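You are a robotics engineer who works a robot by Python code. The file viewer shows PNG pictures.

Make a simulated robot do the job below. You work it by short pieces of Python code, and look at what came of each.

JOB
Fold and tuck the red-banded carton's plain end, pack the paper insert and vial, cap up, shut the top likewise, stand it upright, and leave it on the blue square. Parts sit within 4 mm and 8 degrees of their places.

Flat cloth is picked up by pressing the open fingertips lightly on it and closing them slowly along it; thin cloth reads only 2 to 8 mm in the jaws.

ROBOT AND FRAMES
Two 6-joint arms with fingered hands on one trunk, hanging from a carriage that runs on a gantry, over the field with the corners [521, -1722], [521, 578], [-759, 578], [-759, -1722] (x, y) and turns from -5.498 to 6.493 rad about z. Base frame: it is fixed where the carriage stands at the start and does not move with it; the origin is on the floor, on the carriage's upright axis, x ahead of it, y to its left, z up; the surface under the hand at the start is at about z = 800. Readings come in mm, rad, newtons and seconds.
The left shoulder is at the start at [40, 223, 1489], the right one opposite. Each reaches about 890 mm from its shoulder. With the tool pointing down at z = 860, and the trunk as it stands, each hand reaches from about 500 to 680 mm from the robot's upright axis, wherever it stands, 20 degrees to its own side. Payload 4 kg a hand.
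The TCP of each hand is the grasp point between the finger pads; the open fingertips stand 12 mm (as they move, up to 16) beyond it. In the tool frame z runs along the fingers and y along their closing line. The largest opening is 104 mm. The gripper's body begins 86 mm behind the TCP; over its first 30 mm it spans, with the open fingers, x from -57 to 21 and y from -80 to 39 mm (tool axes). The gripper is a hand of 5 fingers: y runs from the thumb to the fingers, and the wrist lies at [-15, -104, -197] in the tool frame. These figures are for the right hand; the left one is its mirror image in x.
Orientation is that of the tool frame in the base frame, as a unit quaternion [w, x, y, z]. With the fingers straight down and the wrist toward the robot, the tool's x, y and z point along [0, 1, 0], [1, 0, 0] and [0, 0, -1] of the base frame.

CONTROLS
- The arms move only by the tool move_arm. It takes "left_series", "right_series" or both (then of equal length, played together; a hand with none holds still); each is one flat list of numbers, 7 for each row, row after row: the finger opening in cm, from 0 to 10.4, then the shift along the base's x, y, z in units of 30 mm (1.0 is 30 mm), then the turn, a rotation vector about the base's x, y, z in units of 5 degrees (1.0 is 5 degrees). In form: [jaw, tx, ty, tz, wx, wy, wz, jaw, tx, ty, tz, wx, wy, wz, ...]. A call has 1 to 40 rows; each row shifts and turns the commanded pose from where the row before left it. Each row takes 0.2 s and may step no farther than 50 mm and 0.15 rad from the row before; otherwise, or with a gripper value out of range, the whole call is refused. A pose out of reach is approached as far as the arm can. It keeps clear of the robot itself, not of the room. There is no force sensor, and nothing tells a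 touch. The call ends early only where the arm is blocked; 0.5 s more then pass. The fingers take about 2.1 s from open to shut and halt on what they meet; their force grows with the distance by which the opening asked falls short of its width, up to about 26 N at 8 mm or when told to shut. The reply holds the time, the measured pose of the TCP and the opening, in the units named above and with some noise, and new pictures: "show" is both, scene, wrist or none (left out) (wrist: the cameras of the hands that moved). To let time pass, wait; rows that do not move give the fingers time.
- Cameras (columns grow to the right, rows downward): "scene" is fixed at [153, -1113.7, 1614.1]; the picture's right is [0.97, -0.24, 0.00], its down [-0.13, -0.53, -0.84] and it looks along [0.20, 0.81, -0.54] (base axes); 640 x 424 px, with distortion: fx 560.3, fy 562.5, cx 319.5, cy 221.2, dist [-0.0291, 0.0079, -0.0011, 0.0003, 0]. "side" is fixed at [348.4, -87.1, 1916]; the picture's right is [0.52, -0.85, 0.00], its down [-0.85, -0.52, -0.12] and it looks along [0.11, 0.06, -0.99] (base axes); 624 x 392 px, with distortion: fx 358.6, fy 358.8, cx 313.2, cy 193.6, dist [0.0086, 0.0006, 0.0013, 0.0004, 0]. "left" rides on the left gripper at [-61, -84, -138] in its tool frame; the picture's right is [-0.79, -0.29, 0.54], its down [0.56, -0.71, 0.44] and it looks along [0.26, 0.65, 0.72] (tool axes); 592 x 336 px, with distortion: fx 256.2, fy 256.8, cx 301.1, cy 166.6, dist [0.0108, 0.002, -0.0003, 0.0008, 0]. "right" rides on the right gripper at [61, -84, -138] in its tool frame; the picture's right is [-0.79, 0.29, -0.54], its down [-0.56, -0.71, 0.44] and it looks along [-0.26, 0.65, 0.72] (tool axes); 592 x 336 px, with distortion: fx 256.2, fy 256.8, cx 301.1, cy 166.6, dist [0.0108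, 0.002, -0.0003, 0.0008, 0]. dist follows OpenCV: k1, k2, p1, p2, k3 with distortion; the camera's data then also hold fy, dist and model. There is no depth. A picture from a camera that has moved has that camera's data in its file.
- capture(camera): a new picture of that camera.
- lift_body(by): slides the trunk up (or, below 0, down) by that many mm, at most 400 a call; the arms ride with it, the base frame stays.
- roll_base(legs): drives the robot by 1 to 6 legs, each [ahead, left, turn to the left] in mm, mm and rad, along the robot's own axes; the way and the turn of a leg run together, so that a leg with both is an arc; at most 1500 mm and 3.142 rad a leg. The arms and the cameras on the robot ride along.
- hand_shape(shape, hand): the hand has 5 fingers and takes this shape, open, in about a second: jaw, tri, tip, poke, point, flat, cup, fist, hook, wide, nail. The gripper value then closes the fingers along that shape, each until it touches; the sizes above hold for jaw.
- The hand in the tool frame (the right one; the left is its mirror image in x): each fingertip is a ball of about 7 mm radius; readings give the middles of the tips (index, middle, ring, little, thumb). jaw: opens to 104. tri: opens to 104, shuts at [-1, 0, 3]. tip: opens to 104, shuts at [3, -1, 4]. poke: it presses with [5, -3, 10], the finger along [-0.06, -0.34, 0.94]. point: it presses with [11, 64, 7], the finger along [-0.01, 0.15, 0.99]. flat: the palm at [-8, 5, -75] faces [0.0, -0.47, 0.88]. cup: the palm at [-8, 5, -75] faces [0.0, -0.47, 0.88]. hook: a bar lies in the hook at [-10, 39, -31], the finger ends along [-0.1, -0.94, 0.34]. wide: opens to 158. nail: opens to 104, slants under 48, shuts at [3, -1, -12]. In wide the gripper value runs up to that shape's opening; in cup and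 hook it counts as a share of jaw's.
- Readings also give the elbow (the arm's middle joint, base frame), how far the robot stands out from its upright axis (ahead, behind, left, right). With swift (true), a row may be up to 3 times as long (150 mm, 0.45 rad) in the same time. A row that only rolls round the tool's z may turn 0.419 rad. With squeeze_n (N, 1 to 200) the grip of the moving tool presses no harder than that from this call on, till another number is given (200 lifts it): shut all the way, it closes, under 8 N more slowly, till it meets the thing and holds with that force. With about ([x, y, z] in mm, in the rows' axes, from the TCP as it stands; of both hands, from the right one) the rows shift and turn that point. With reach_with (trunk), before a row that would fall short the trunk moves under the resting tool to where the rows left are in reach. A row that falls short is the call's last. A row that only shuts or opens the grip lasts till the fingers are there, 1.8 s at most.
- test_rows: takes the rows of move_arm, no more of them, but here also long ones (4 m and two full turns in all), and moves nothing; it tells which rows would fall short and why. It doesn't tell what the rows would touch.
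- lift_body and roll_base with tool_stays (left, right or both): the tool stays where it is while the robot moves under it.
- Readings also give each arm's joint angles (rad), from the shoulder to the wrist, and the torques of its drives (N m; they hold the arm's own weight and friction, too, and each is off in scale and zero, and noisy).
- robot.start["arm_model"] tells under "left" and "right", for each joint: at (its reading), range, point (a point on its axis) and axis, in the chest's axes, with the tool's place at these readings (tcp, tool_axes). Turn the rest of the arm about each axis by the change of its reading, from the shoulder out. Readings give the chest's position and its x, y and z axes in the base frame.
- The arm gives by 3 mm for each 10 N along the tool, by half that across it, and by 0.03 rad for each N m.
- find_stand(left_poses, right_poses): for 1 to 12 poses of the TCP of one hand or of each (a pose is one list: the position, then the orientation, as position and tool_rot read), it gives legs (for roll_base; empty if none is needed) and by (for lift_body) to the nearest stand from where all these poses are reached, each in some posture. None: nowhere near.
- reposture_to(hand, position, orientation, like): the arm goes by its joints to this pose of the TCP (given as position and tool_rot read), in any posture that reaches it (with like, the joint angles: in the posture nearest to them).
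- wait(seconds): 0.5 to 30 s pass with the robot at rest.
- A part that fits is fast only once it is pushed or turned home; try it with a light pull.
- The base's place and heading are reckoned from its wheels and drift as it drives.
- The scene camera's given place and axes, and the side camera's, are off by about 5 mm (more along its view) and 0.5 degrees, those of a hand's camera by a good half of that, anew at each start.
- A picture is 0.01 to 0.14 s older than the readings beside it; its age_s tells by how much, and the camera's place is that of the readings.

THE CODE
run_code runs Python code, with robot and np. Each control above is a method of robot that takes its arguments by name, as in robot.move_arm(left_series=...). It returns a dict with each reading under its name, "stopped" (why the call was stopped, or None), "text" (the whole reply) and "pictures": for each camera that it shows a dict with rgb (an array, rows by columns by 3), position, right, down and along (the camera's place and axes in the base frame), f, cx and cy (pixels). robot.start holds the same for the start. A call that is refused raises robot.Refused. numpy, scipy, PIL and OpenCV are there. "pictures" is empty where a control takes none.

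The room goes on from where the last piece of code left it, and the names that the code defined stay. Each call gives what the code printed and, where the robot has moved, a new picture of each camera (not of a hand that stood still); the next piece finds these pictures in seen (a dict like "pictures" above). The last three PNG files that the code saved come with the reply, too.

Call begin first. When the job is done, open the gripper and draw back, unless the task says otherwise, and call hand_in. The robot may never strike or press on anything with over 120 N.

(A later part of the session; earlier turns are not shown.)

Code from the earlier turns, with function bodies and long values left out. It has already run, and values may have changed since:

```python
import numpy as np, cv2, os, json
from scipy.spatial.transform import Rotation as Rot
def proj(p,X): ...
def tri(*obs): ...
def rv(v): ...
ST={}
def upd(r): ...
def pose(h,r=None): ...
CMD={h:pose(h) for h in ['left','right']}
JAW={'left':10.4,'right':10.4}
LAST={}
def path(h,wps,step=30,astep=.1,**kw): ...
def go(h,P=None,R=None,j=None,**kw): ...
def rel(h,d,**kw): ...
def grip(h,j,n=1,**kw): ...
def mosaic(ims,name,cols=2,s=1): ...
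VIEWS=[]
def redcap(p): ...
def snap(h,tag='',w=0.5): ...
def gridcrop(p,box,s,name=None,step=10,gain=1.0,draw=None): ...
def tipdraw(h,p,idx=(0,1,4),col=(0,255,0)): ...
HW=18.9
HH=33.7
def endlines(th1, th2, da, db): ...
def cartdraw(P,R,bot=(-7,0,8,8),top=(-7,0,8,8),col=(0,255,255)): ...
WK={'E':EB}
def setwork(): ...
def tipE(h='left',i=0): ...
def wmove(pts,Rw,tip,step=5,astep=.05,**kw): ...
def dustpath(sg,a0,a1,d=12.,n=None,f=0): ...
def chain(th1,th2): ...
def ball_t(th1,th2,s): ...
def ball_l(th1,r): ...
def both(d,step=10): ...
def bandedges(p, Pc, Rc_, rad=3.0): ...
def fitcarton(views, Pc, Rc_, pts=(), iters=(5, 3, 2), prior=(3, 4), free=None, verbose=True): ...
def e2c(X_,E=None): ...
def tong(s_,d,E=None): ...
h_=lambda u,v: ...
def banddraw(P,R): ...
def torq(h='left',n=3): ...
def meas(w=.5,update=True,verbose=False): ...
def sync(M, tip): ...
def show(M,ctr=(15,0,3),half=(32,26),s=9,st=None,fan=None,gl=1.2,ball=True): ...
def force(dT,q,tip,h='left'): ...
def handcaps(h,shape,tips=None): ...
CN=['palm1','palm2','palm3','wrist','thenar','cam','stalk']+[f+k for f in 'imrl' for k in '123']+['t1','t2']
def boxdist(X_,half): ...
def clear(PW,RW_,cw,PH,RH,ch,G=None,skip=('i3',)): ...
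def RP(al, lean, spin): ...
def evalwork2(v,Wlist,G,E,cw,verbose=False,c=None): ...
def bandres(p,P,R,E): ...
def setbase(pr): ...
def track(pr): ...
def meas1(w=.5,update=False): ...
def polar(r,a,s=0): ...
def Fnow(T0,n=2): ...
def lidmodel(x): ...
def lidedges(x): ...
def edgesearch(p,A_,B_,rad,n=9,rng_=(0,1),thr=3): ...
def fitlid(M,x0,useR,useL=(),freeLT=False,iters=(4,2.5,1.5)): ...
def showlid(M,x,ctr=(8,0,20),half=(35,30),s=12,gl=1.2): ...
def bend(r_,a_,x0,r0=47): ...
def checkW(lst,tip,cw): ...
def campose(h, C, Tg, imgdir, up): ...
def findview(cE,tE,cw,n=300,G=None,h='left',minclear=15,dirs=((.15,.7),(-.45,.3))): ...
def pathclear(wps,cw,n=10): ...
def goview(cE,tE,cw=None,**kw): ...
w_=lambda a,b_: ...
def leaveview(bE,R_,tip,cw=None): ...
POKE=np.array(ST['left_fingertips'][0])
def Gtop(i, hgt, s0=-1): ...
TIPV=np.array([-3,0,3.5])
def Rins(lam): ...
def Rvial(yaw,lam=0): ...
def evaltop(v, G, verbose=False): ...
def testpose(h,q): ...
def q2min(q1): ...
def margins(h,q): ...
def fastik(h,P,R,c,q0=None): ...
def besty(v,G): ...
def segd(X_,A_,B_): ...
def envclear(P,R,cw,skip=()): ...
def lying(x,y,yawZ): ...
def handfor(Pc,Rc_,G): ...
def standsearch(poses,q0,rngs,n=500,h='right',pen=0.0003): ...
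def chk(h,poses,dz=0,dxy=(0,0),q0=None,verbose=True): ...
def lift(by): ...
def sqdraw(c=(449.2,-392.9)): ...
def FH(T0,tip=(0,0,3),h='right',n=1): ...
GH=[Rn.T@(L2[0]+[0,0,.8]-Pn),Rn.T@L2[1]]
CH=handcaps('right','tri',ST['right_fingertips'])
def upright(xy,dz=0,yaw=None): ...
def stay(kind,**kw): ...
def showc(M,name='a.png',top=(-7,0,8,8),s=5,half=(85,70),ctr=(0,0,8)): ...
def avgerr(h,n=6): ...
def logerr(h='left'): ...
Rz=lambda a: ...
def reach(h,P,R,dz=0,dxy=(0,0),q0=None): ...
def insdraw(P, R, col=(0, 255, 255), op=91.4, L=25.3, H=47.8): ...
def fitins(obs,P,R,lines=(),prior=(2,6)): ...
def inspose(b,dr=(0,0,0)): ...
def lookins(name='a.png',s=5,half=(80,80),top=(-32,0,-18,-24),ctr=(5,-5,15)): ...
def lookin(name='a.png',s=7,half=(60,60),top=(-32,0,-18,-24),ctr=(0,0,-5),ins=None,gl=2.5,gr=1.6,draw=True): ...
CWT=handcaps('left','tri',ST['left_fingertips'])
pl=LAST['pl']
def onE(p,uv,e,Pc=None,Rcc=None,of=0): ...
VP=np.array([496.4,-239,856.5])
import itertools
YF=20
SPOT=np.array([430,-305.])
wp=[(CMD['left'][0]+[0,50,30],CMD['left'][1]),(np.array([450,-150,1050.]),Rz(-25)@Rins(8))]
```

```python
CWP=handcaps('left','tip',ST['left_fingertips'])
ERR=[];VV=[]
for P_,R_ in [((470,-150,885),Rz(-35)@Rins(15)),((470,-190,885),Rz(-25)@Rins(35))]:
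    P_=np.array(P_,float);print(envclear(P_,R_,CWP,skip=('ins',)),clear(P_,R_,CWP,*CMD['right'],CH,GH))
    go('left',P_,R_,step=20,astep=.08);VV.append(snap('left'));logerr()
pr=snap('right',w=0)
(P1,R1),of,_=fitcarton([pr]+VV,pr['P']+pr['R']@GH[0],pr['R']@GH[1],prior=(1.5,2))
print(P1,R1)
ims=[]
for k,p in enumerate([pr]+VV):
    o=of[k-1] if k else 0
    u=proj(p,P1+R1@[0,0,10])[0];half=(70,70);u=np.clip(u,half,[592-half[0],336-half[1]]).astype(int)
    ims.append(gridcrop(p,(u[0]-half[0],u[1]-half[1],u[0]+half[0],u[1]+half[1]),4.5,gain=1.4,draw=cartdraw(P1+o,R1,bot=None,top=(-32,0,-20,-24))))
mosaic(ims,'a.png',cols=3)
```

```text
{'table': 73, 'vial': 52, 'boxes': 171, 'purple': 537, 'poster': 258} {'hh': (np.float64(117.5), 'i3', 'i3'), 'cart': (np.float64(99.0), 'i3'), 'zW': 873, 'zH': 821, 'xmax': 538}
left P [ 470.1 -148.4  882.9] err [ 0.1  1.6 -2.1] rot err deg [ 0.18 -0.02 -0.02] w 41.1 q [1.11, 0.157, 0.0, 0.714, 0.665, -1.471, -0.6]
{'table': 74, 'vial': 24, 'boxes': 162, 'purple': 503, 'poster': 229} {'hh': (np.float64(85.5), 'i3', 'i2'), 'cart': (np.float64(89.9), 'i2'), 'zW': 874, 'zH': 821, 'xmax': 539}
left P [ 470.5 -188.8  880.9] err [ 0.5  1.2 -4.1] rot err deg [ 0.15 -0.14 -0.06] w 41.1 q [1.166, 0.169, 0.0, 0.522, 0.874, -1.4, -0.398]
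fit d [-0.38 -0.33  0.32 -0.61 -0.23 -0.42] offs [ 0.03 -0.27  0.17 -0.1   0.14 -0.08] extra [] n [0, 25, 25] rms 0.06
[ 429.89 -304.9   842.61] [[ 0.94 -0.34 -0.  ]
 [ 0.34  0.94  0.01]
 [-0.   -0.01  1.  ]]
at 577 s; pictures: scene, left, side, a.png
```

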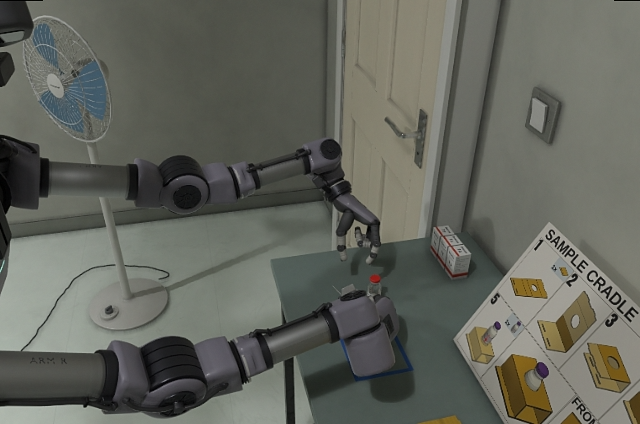

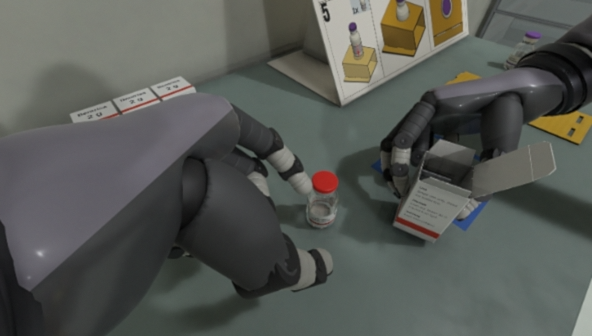

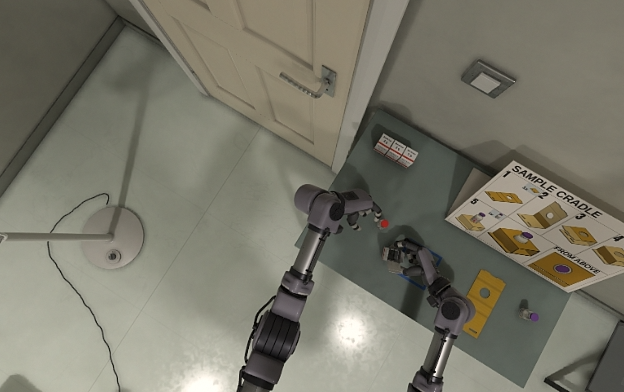

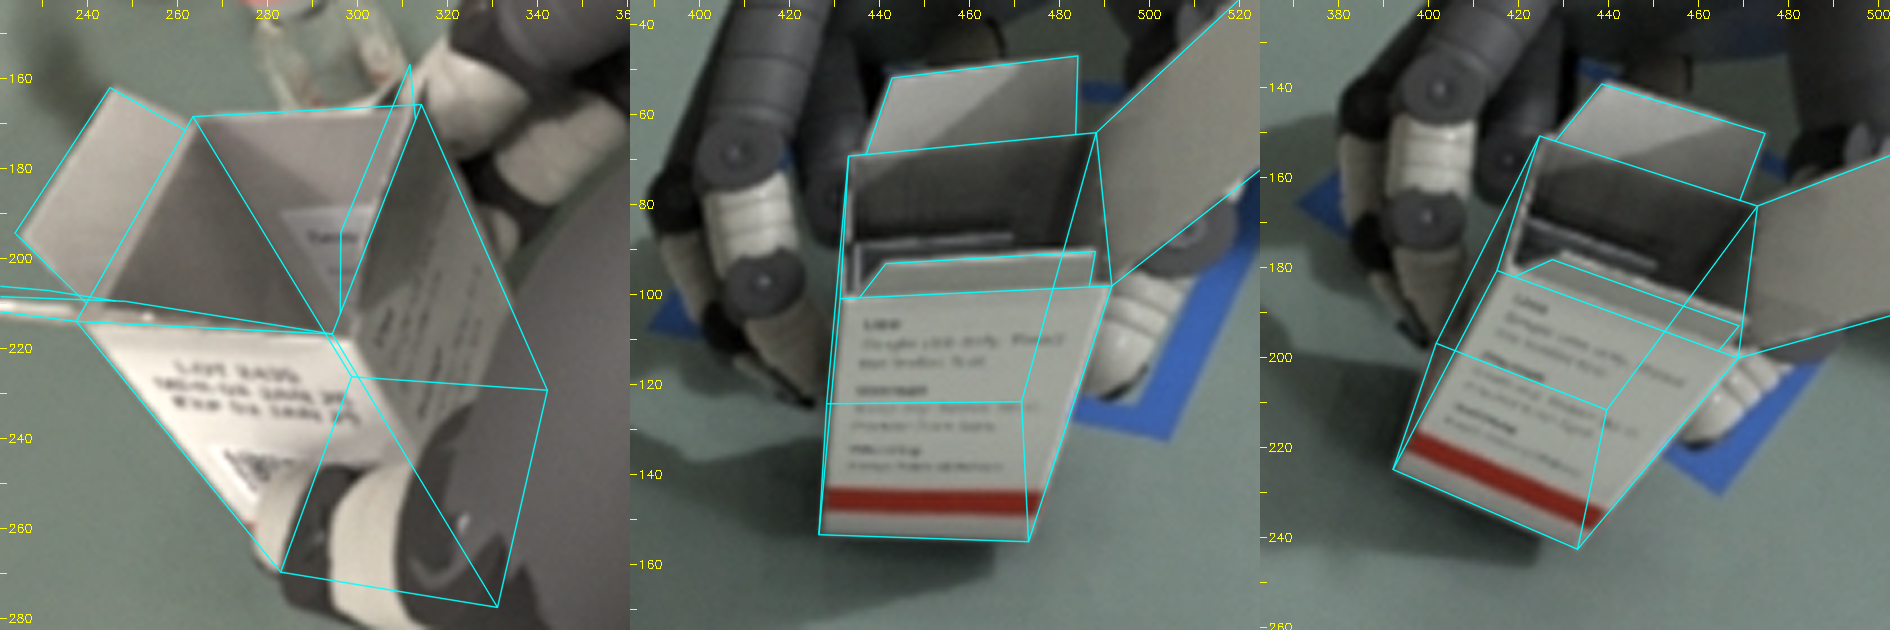

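```python
for h in CMD: CMD[h]=(CMD[h][0]+[0,0,-2.4],CMD[h][1])
CMD['left']=(CMD['left'][0]+[0,0.7,0],CMD['left'][1])
VV=[snap('left',w=0)];pr=snap('right',w=0)
gridcrop(pr,(215,145,335,245),10,'b.png',gain=1.2)
GH[0],GH[1]=LAST['pr']['R'].T@(P1-LAST['pr']['P'])*0+GH[0],GH[1]
T0=torq('right',2)
for dz in (6.5,4.5,3,2,1,0.2):
    go('right',*handfor(*upright(SPOT,dz),GH),step=3,quiet=True)
    F=FH(T0);print(dz,F,pose('right')[0]-CMD['right'][0])
    if abs(F[2])>2.0:break
```

```text
6.5 [-0.09 -0.34  0.18] [-0.93  0.42 -1.14]
4.5 [-0.16 -0.02  0.27] [-0.43  0.92 -0.44]
3 [-0.01  0.24 -0.08] [0.37 1.12 1.16]
2 [-0.22 -0.64  0.28] [0.27 0.72 0.56]
1 [-0.36 -0.44  0.4 ] [-0.03  0.92  0.56]
0.2 [-0.09  0.14  0.05] [-0.63  0.12 -1.34]
at 585 s; pictures: scene, right, side, b.png
```

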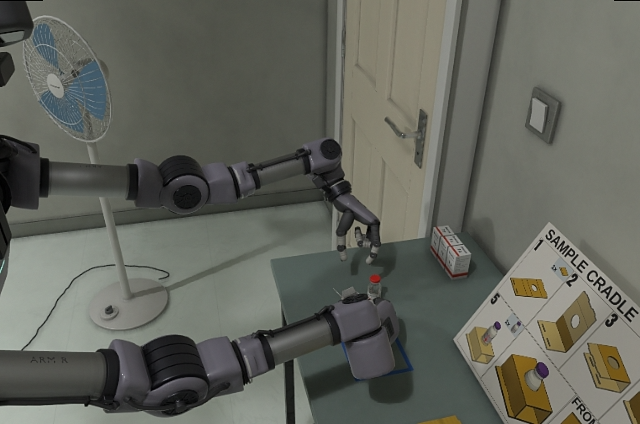

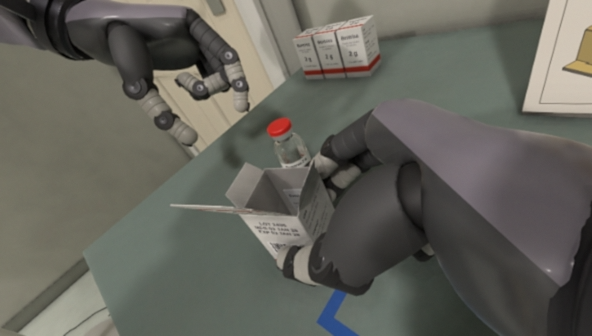

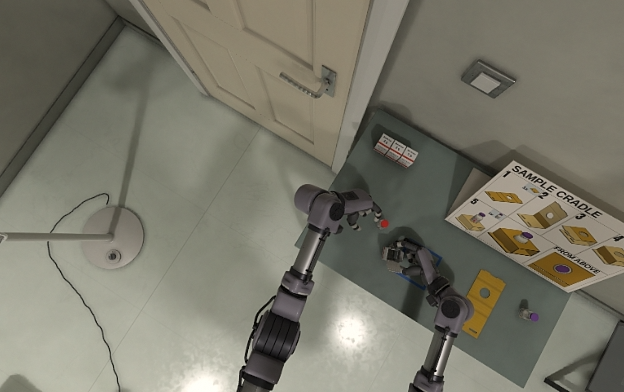

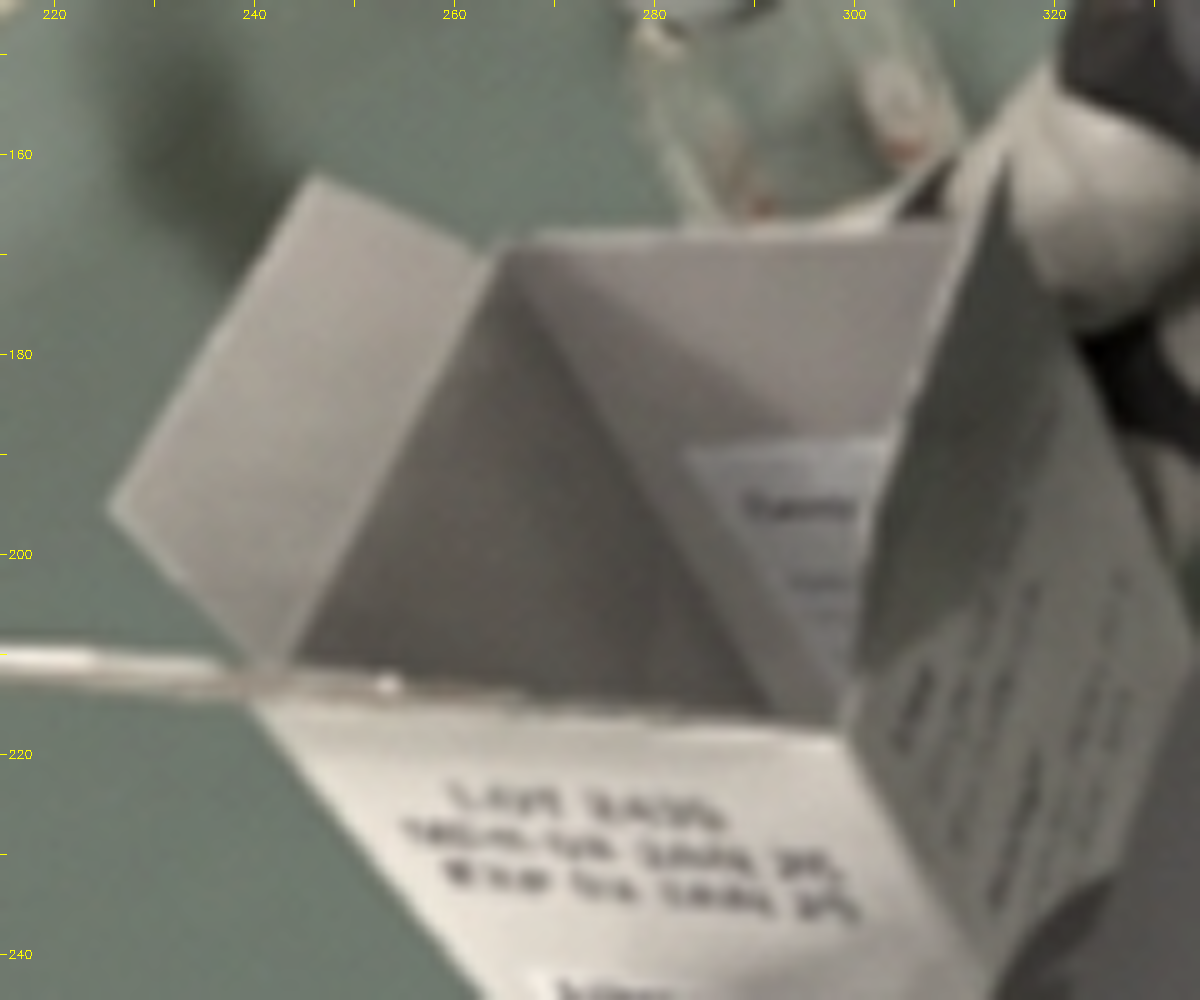

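```python
for dz in (-0.6,-1.3,-2,-2.7,-3.4):
    go('right',*handfor(*upright(SPOT,dz),GH),step=3,quiet=True)
    F=FH(T0);print(dz,F,pose('right')[0]-CMD['right'][0])
    if abs(F[2])>1.8:break
DZ0=dz
pl=snap('left');pr=snap('right',w=0)
mosaic([gridcrop(pr,(215,145,335,255),7,gain=1.2),gridcrop(pl,(370,130,490,260),6.5,gain=1.4)],'a.png')
```

```text
-0.6 [-0.18 -0.38  0.22] [-0.63  0.22 -0.54]
-1.3 [-0.14 -0.71 -0.34] [-0.53  0.22 -0.64]
-2 [ 0.06 -0.7  -1.97] [0.07 1.32 0.76]
at 588 s; pictures: scene, side, a.png
```

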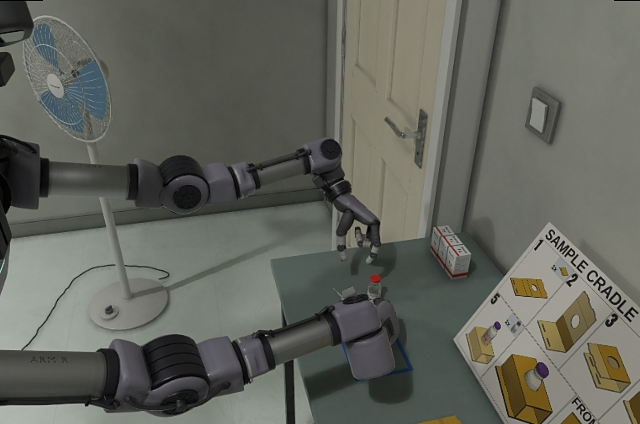

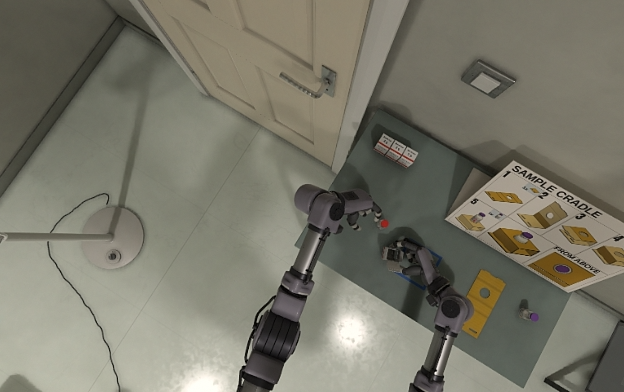

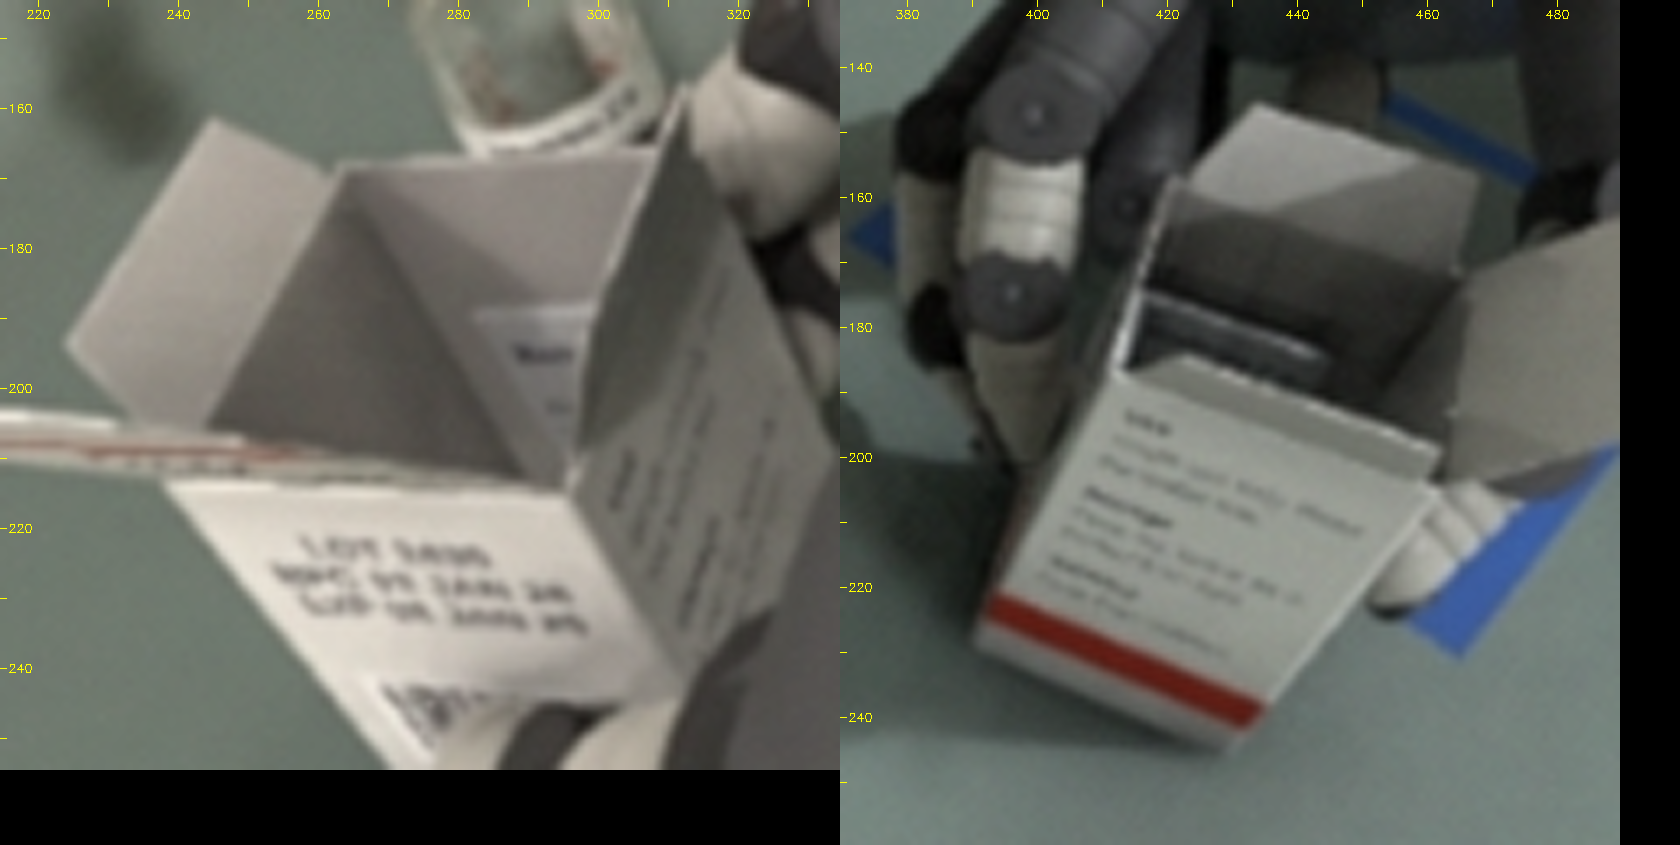

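```python
pts=[(0,(HW,HW,HH),(263,168)),(0,(-HW,-HW,HH),(296,215)),(0,(-HW,HW,HH),(237.5,213.5)),
     (1,(HW,-HW,HH),(420.3,157)),(1,(HW,HW,HH),(411.3,187)),(1,(-HW,HW,HH),(461.5,204.5)),(1,(-HW,-HW,HH),(466,172.5)),(1,(HW,HW,-HH),(390,228)),(1,(-HW,HW,-HH),(429,245.3))]
(P1,R1),of,_=fitcarton([pr,pl],pr['P']+pr['R']@GH[0],pr['R']@GH[1],pts=pts,prior=(1.5,2))
print(P1,np.degrees(Rot.from_matrix(R1).as_rotvec()))
GH[0],GH[1]=pr['R'].T@(P1-pr['P']),pr['R'].T@R1
setwork()
print('vial',tri((pl,redcap(pl)),(pr,redcap(pr))))
LAMV=8;Rv=Rz(YF)@Rvial(-45,LAMV)
tips=np.array(ST['left_fingertips']);print(tips)
TIPV=np.array([-3,-1.2,3.3])
Pv=VP-Rv@TIPV
for d in (60,25,0): print(envclear(Pv+[0,0,d],Rv,CWP,skip=('ins',)),clear(Pv+[0,0,d],Rv,CWP,*CMD['right'],CH,GH,skip=()))
path('left',[(CMD['left'][0]+[0,0,30],None),(Pv+[0,0,55],Rv)],step=15,astep=.07);logerr()
pa=snap('left')
go('left',Pv+[0,0,24],step=10);pb=snap('left');logerr()
def vialdraw(c,R=np.eye(3),col=(0,255,255)):
    # c: foot centre
    t=np.linspace(0,2*np.pi,40);ring=lambda r,z:np.c_[r*np.cos(t),r*np.sin(t),np.full(40,z)]@R.T+c
    return [(ring(11.25,59.5),col),(ring(15,0),col)]
VF=np.array([496.4,-239,800.]);ims=[]
for p in (pa,pb,snap('right',w=0)):
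    u=proj(p,VF+[0,0,40])[0].astype(int)
    ims.append(gridcrop(p,(u[0]-42,u[1]-42,u[0]+42,u[1]+42),7.5,gain=1.3,draw=vialdraw(VF)))
mosaic(ims,'a.png',cols=3)
```

```text
fit d [ 0.   -0.37  0.66 -0.19 -0.2   0.55] offs [ 0.17 -0.28 -0.41] extra [] n [0, 25] rms 0.22
[ 430.75 -304.92  833.14] [ 0.11  0.12 20.55]
vial (array([ 496.79, -238.72,  856.69]), array([0.14, 0.14]))
[[ -8.1  26.2   3.6]
 [  9.6  -3.9 -47. ]
 [ 26.1  -6.8 -55. ]
 [ 42.6 -10.6 -62.3]
 [ -0.1 -27.8   3.7]]
{'table': 107, 'vial': 46, 'boxes': 153, 'purple': 461, 'poster': 185} {'hh': (np.float64(74.1), 'i3', 'i1'), 'cart': (np.float64(73.0), 't2'), 'zW': 908, 'zH': 809, 'xmax': 555}
{'table': 72, 'vial': 16, 'boxes': 139, 'purple': 455, 'poster': 174} {'hh': (np.float64(58.1), 'i3', 'i1'), 'cart': (np.float64(58.0), 't2'), 'zW': 873, 'zH': 809, 'xmax': 555}
{'table': 47, 'vial': 3, 'boxes': 132, 'purple': 452, 'poster': 166} {'hh': (np.float64(55.5), 'i3', 'i1'), 'cart': (np.float64(56.5), 't2'), 'zW': 848, 'zH': 809, 'xmax': 555}
left P [ 499.6 -235.3  914.3] err [ 0.66  1.1  -0.05] rot err deg [ 0.41 -0.12  0.02] w 41.1 q [1.063, -0.056, 0.0, 0.895, 0.316, -1.395, -0.319]
left P [ 500.1 -236.3  884.4] err [1.16 0.1  1.05] rot err deg [ 0.31 -0.19 -0.13] w 41.1 q [1.038, -0.056, 0.0, 0.848, 0.323, -1.328, -0.344]
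at 592 s; pictures: scene, left, side, a.png
```

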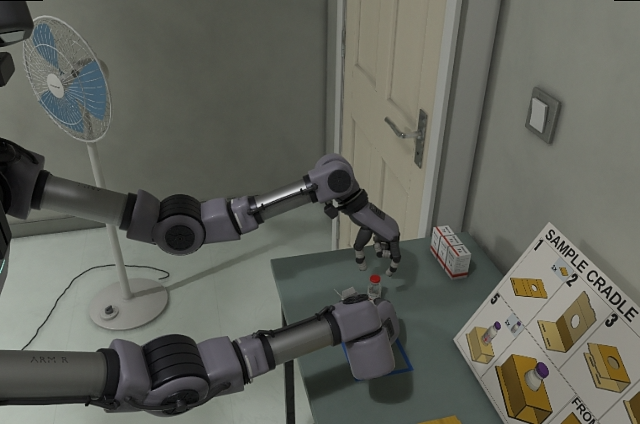

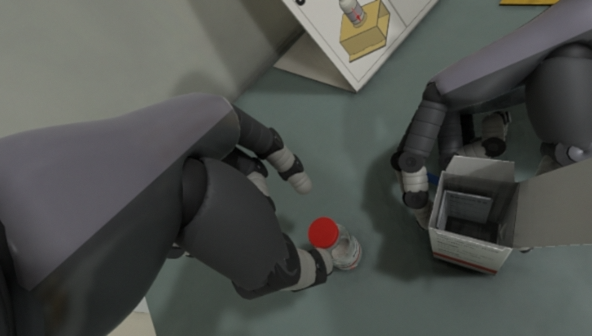

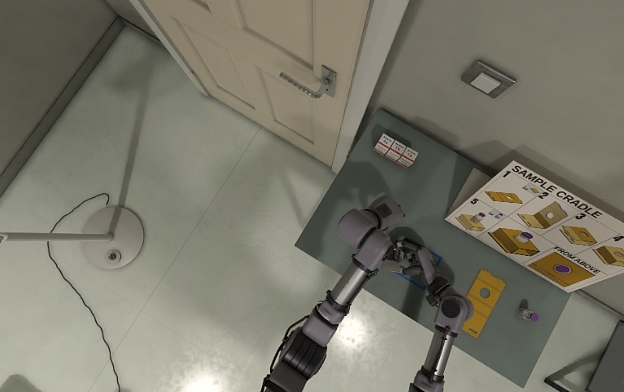

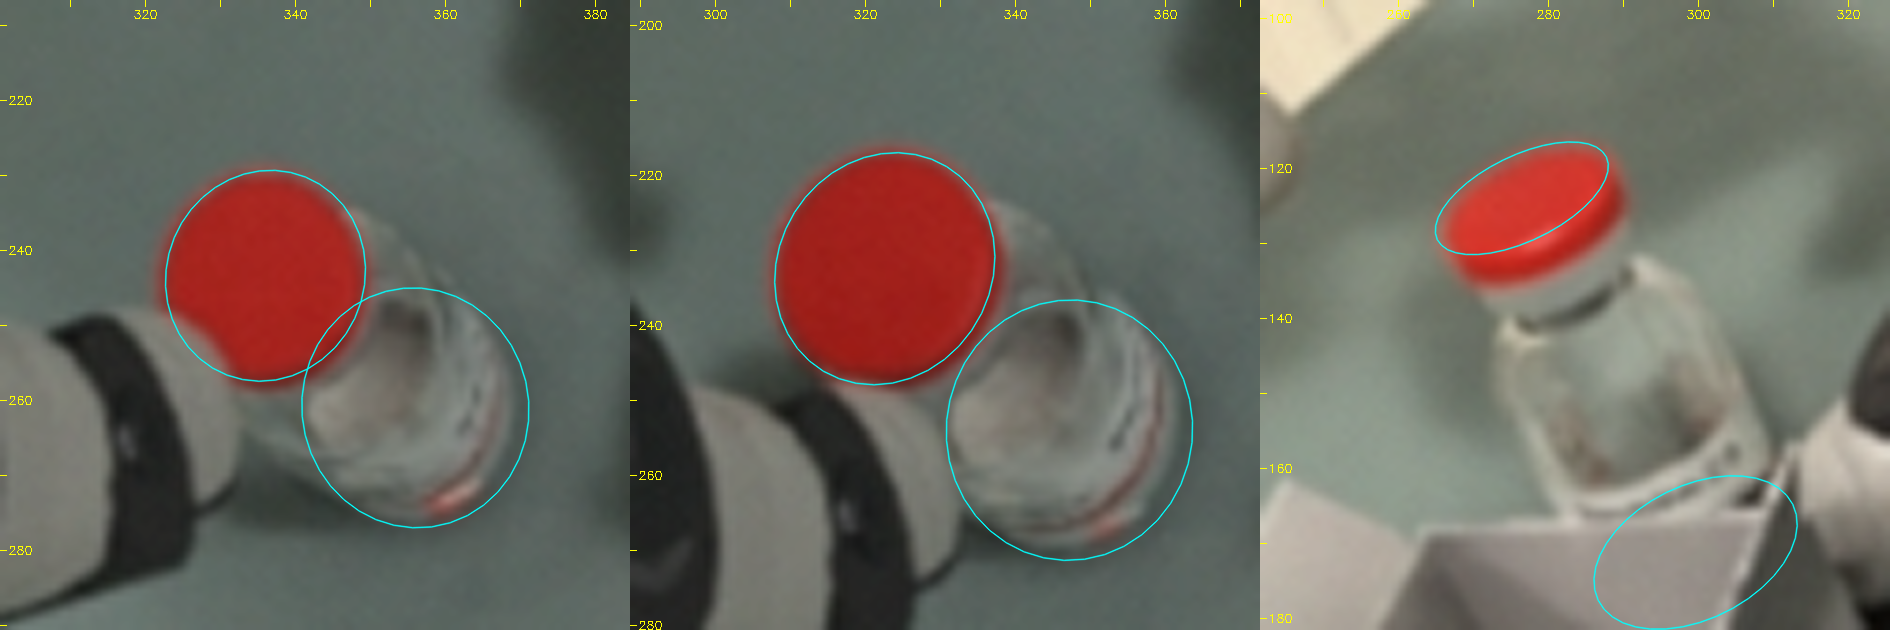

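```python
VP=np.array([496.7,-238.8,856.2]);TIPV=np.array([-3.5,-0.8,3.6]);Pv=VP-Rv@TIPV
grip('left',3.2,2)
path('left',[(Pv+[0,0,10],None),(Pv,None)],step=6);logerr()
pa=snap('left');pr=snap('right',w=0);print(pa['tips'][[0,4]],[Rv.T@(pa['P']+pa['R']@t-VP) for t in pa['tips'][[0,4]]])
VF=np.array([496.7,-238.8,800.]);ims=[]
for p in (pa,pr):
    u=proj(p,VF+[0,0,50])[0].astype(int)
    ims.append(gridcrop(p,(u[0]-50,u[1]-50,u[0]+50,u[1]+50),7.5,gain=1.3,draw=vialdraw(VF)+tipdraw('left',p,(0,4))))
mosaic(ims,'a.png',cols=2)
```

```text
left P [ 500.3 -236.2  884.8] err [1.36 0.2  1.45] rot err deg [ 0.31 -0.19 -0.13] w 34.2 q [1.038, -0.056, 0.0, 0.85, 0.321, -1.328, -0.344]
left P [ 498.5 -235.8  858.5] err [-0.6  -0.26 -0.78] rot err deg [ 0.22 -0.25 -0.13] w 35.2 q [1.019, -0.054, 0.0, 0.81, 0.328, -1.272, -0.365]
[[ -8.5  23.    3.9]
 [  0.3 -24.    3.4]] [array([-4.62, 23.78,  0.56]), array([  4.23, -23.21,   0.06])]
at 595 s; pictures: scene, left, side, a.png
```

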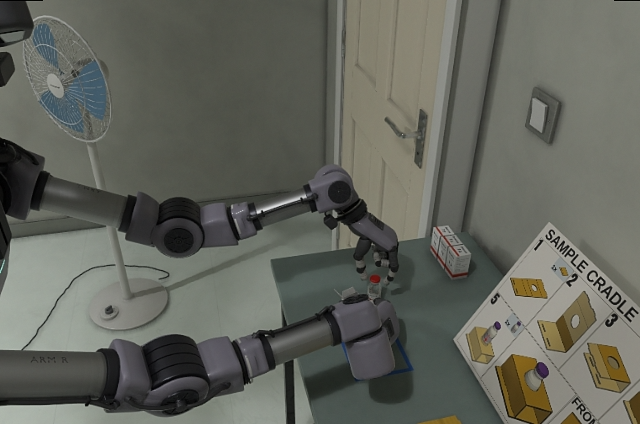

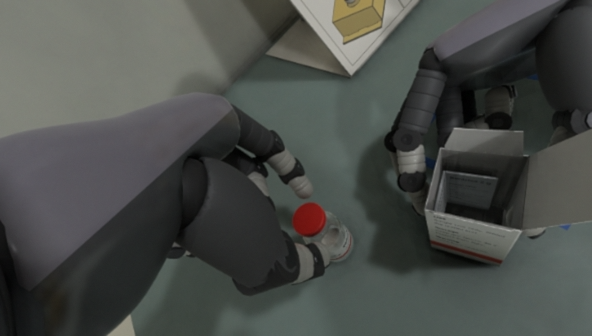

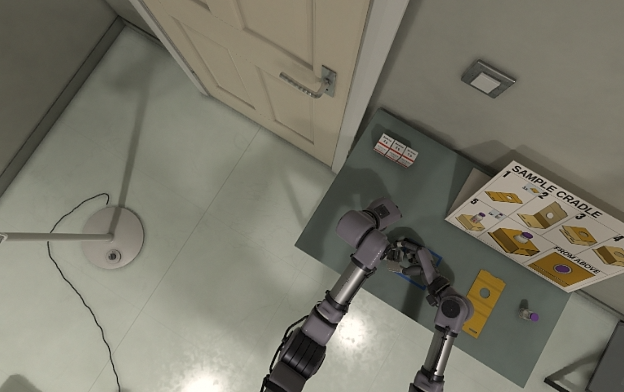

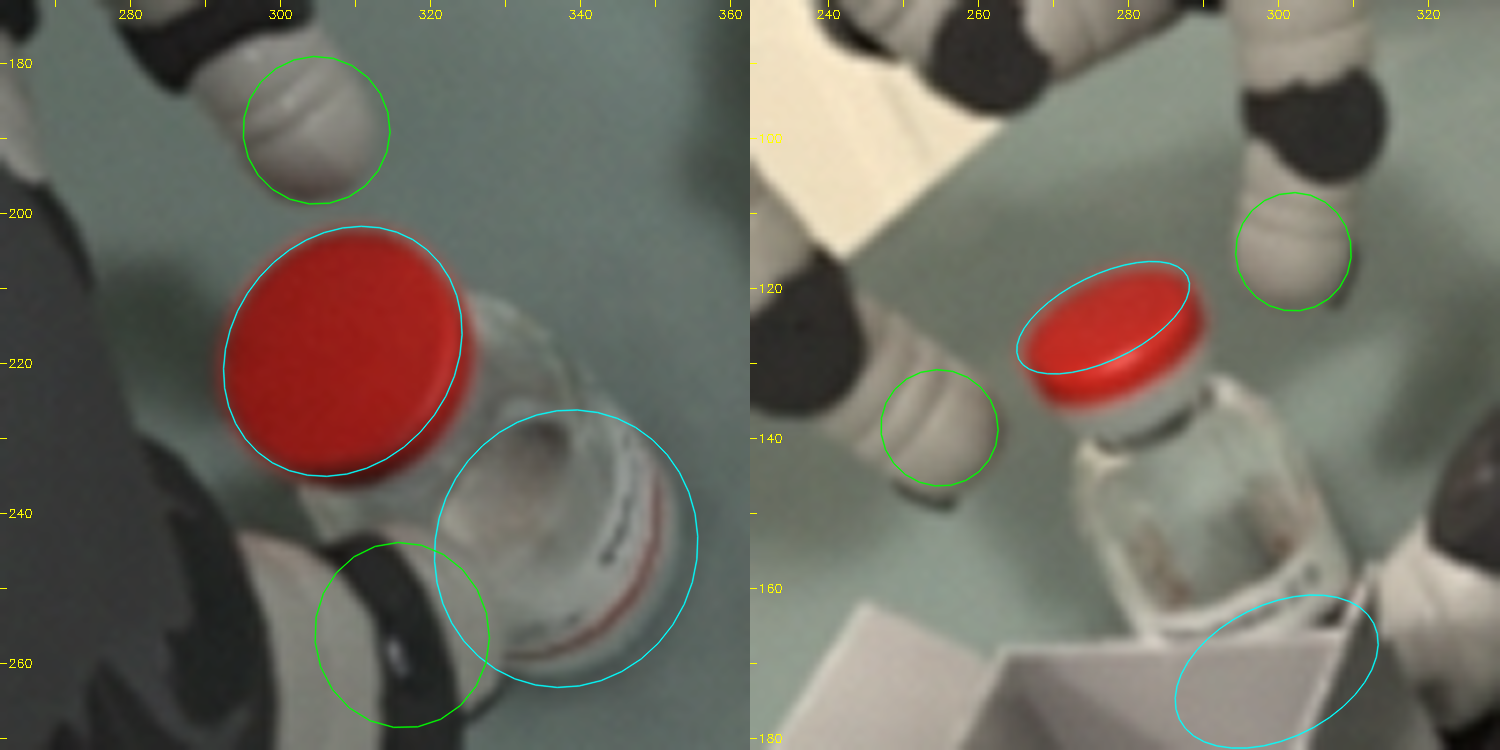

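```python
grip('left',0,3,squeeze_n=7)
pa=snap('left');print(pa['tips'][[0,4]],ST['left_gripper_width'],ST['right_gripper_width'])
rel('left',[0,0,12],step=3)
pb=snap('left');pr=snap('right',w=0);print(pb['tips'][[0,4]],ST['left_gripper_width'])
GV=[pa['R'].T@(VF-pa['P']),pa['R'].T@np.eye(3)]
ims=[]
for p,q in ((pa,pa),(pb,pb),(pr,pb)):
    c_=q['P']+q['R']@GV[0];R_=q['R']@GV[1]
    u=proj(p,c_+[0,0,40])[0].astype(int)
    ims.append(gridcrop(p,(u[0]-45,u[1]-45,u[0]+45,u[1]+45),7,gain=1.3,draw=vialdraw(c_,R_)))
mosaic(ims,'a.png',cols=3)
```

```text
left P [ 498.5 -235.6  858.6] err [-0.6  -0.06 -0.68] rot err deg [ 0.31 -0.19 -0.13] w 19.6 q [1.019, -0.052, 0.0, 0.81, 0.328, -1.272, -0.365]
[[ -6.7  16.    5.1]
 [  1.6 -16.3   3.4]] 20.0 30.9
left P [ 500.1 -235.   871.3] err [1.   0.54 0.02] rot err deg [ 0.31 -0.19 -0.13] w 18.9 q [1.028, -0.054, 0.0, 0.829, 0.326, -1.3, -0.356]
[[ -6.7  16.    5.1]
 [  0.4 -14.8   2.7]] 18.9
at 599 s; pictures: scene, left, side, a.png
```

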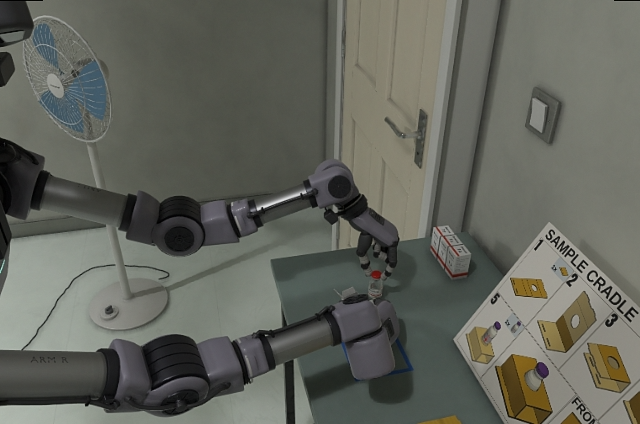

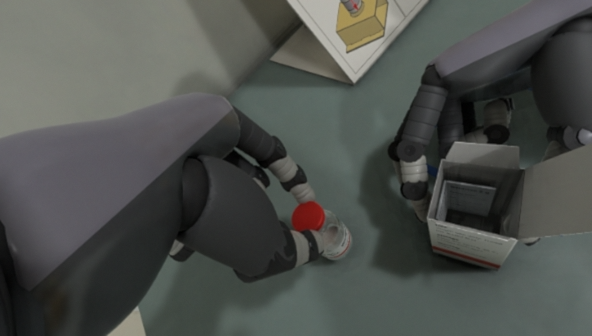

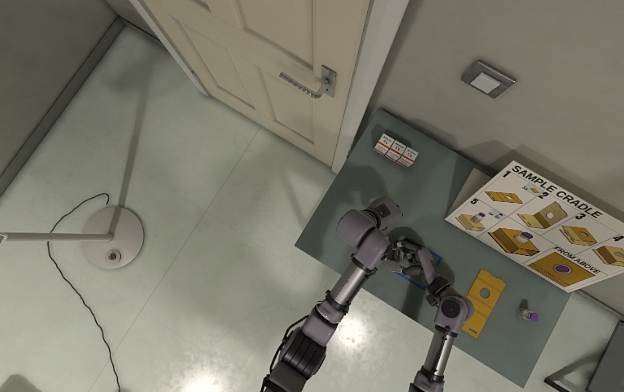

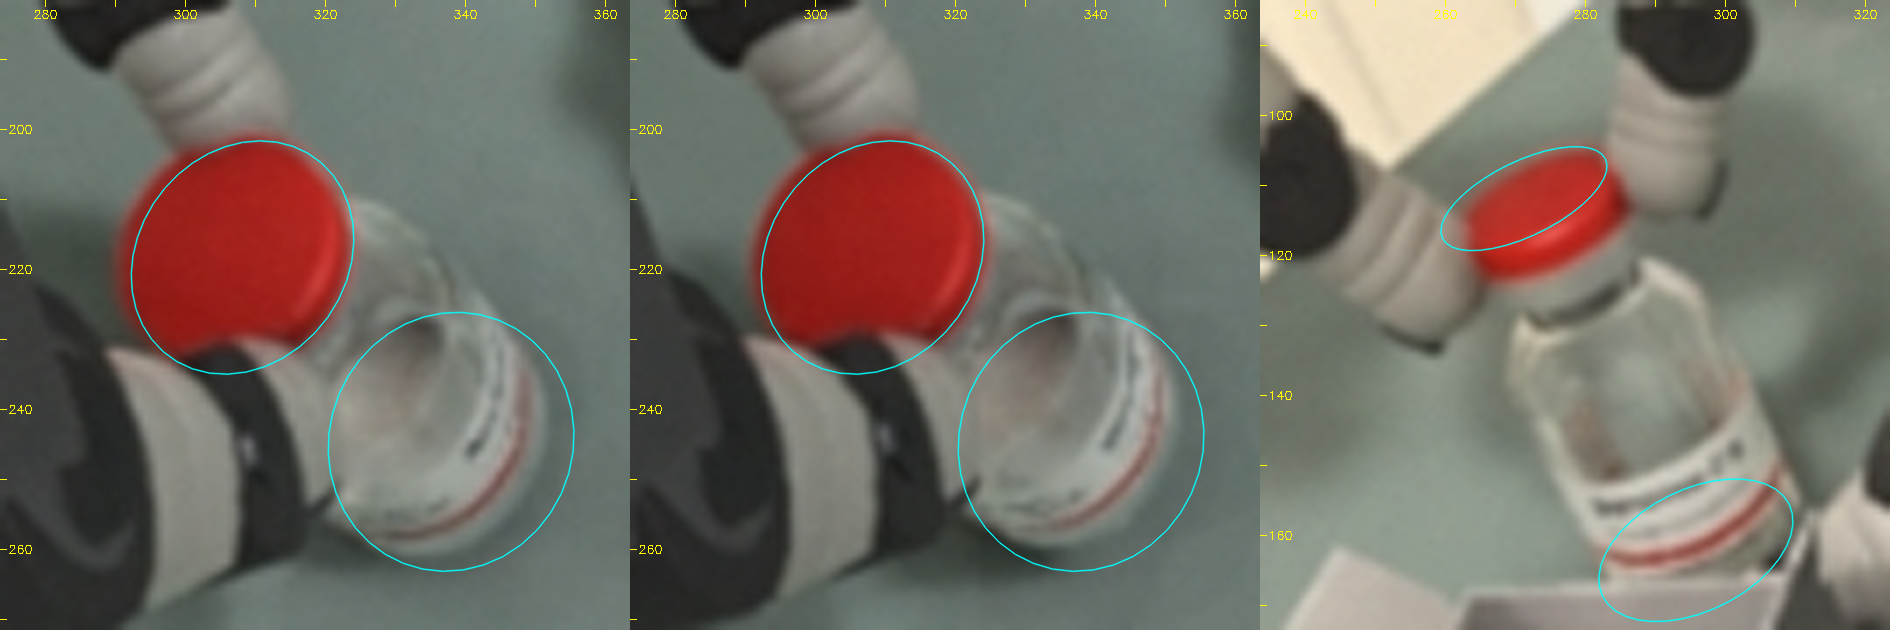

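```python
VTAB=[v for v in VIEWS[-12:] if v['h']=='left']
def flappts(st):
    L=endlines(*st);X=[]
    t=np.linspace(0,1,7)
    for q in [L[0],L[1][[0,2,3,5]],L[2],L[3]]:
        for a in t:
            for b in t: X.append((q[0]*(1-a)+q[1]*a)*(1-b)+(q[3]*(1-a)+q[2]*a)*b)
    return np.array(X).reshape(4,-1,3)
def flapclear(P,R,cw,st,skip=()):
    a_=(cw[0]@R.T+P-WK['P'])@WK['R'];o={}
    keep=~np.isin(cw[2],[CN.index(s_) for s_ in skip])
    for n,X in zip(('lid','ton','d-','d+'),flappts(st)):
        d=(np.linalg.norm(a_[:,None]-X[None],axis=2).min(1)-cw[1]);d[~keep]=99;k=d.argmin();o[n]=(int(d[k]),CN[cw[2][k]])
    return o
TOP=(-32,0,-20,-24)
CWV=handcaps('left','tip',pb['tips'])
RVE=WK['R'].T@(pb['R']@GV[1]);print(RVE)
RVE=Rz(-YF)
def vpose(b,dr=(0,0,0)): return handfor(WK['P']+WK['R']@(np.array(b,float)+WK['off']),WK['R']@rv(np.radians(dr))@RVE,GV)
for e in (22,-18,-50):
    P_,R_=vpose((0,2,e));print(reach('left',P_,R_)[0],clear(P_,R_,CWV,*CMD['right'],CH,GH,skip=()),flapclear(P_,R_,CWV,TOP))
w2=vpose((0,1,24));w1=(np.r_[CMD['left'][0][:2],w2[0][2]],CMD['left'][1])
path('left',[w1,w2],step=9,astep=.03);logerr()
def lookv(name='a.png',s=6,half=(70,75),ctr=(0,0,25),top=TOP,draw=True,gl=1.4):
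    pl=snap('left');pr=snap('right',w=0);ims=[]
    Pi,Ri=pl['P']+pl['R']@GV[0],pl['R']@GV[1];Pc,Rcc=pr['P']+pr['R']@GH[0],pr['R']@GH[1]
    for p,g in [(pr,1.2),(pl,gl)]:
        u=np.clip(proj(p,Pc+Rcc@(np.array(ctr)+[0,0,HH]))[0],half,[592-half[0],336-half[1]]).astype(int)
        ims.append(gridcrop(p,(u[0]-half[0],u[1]-half[1],u[0]+half[0],u[1]+half[1]),s,gain=g,draw=(cartdraw(Pc,Rcc,bot=None,top=top)+vialdraw(Pi,Ri,(255,0,255))) if draw else []))
    mosaic(ims,name);LAST['pl'],LAST['pr']=pl,pr
    print('vial foot in E',Rcc.T@(Pi-Pc)-[0,0,HH],'axis',Rcc.T@Ri[:,2],'w',ST['left_gripper_width'])
lookv(ctr=(0,0,40),half=(80,95),s=5)
```

```text
[[ 0.94  0.35 -0.  ]
 [-0.35  0.94  0.  ]
 [ 0.   -0.    1.  ]]
0.35219858048832076 {'hh': (np.float64(57.5), 'i3', 'palm1'), 'cart': (np.float64(69.7), 'i3'), 'zW': 937, 'zH': 809, 'xmax': 499} {'lid': (48, 't2'), 'ton': (44, 't2'), 'd-': (58, 'i3'), 'd+': (58, 't2')}
0.3558493894962367 {'hh': (np.float64(31.8), 'i3', 'i1'), 'cart': (np.float64(29.7), 'i3'), 'zW': 897, 'zH': 809, 'xmax': 499} {'lid': (22, 't2'), 'ton': (23, 't2'), 'd-': (19, 'i3'), 'd+': (19, 't2')}
0.3275285668706318 {'hh': (np.float64(11.0), 'i2', 'i1'), 'cart': (np.float64(-2.3), 'i3'), 'zW': 865, 'zH': 809, 'xmax': 499} {'lid': (5, 't2'), 'ton': (15, 't1'), 'd-': (0, 'i3'), 'd+': (-2, 't2')}
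left P [ 433.2 -299.3  949.6] err [ 0.03  1.19 -0.29] rot err deg [ 0.04 -0.34 -0.11] w 19.5 q [0.888, -0.218, 0.0, 1.349, 0.15, -1.649, -0.201]
vial foot in E [ 0.8   2.09 23.73] axis [-0.  0.  1.] w 19.5
at 604 s; pictures: scene, left, side, a.png
```

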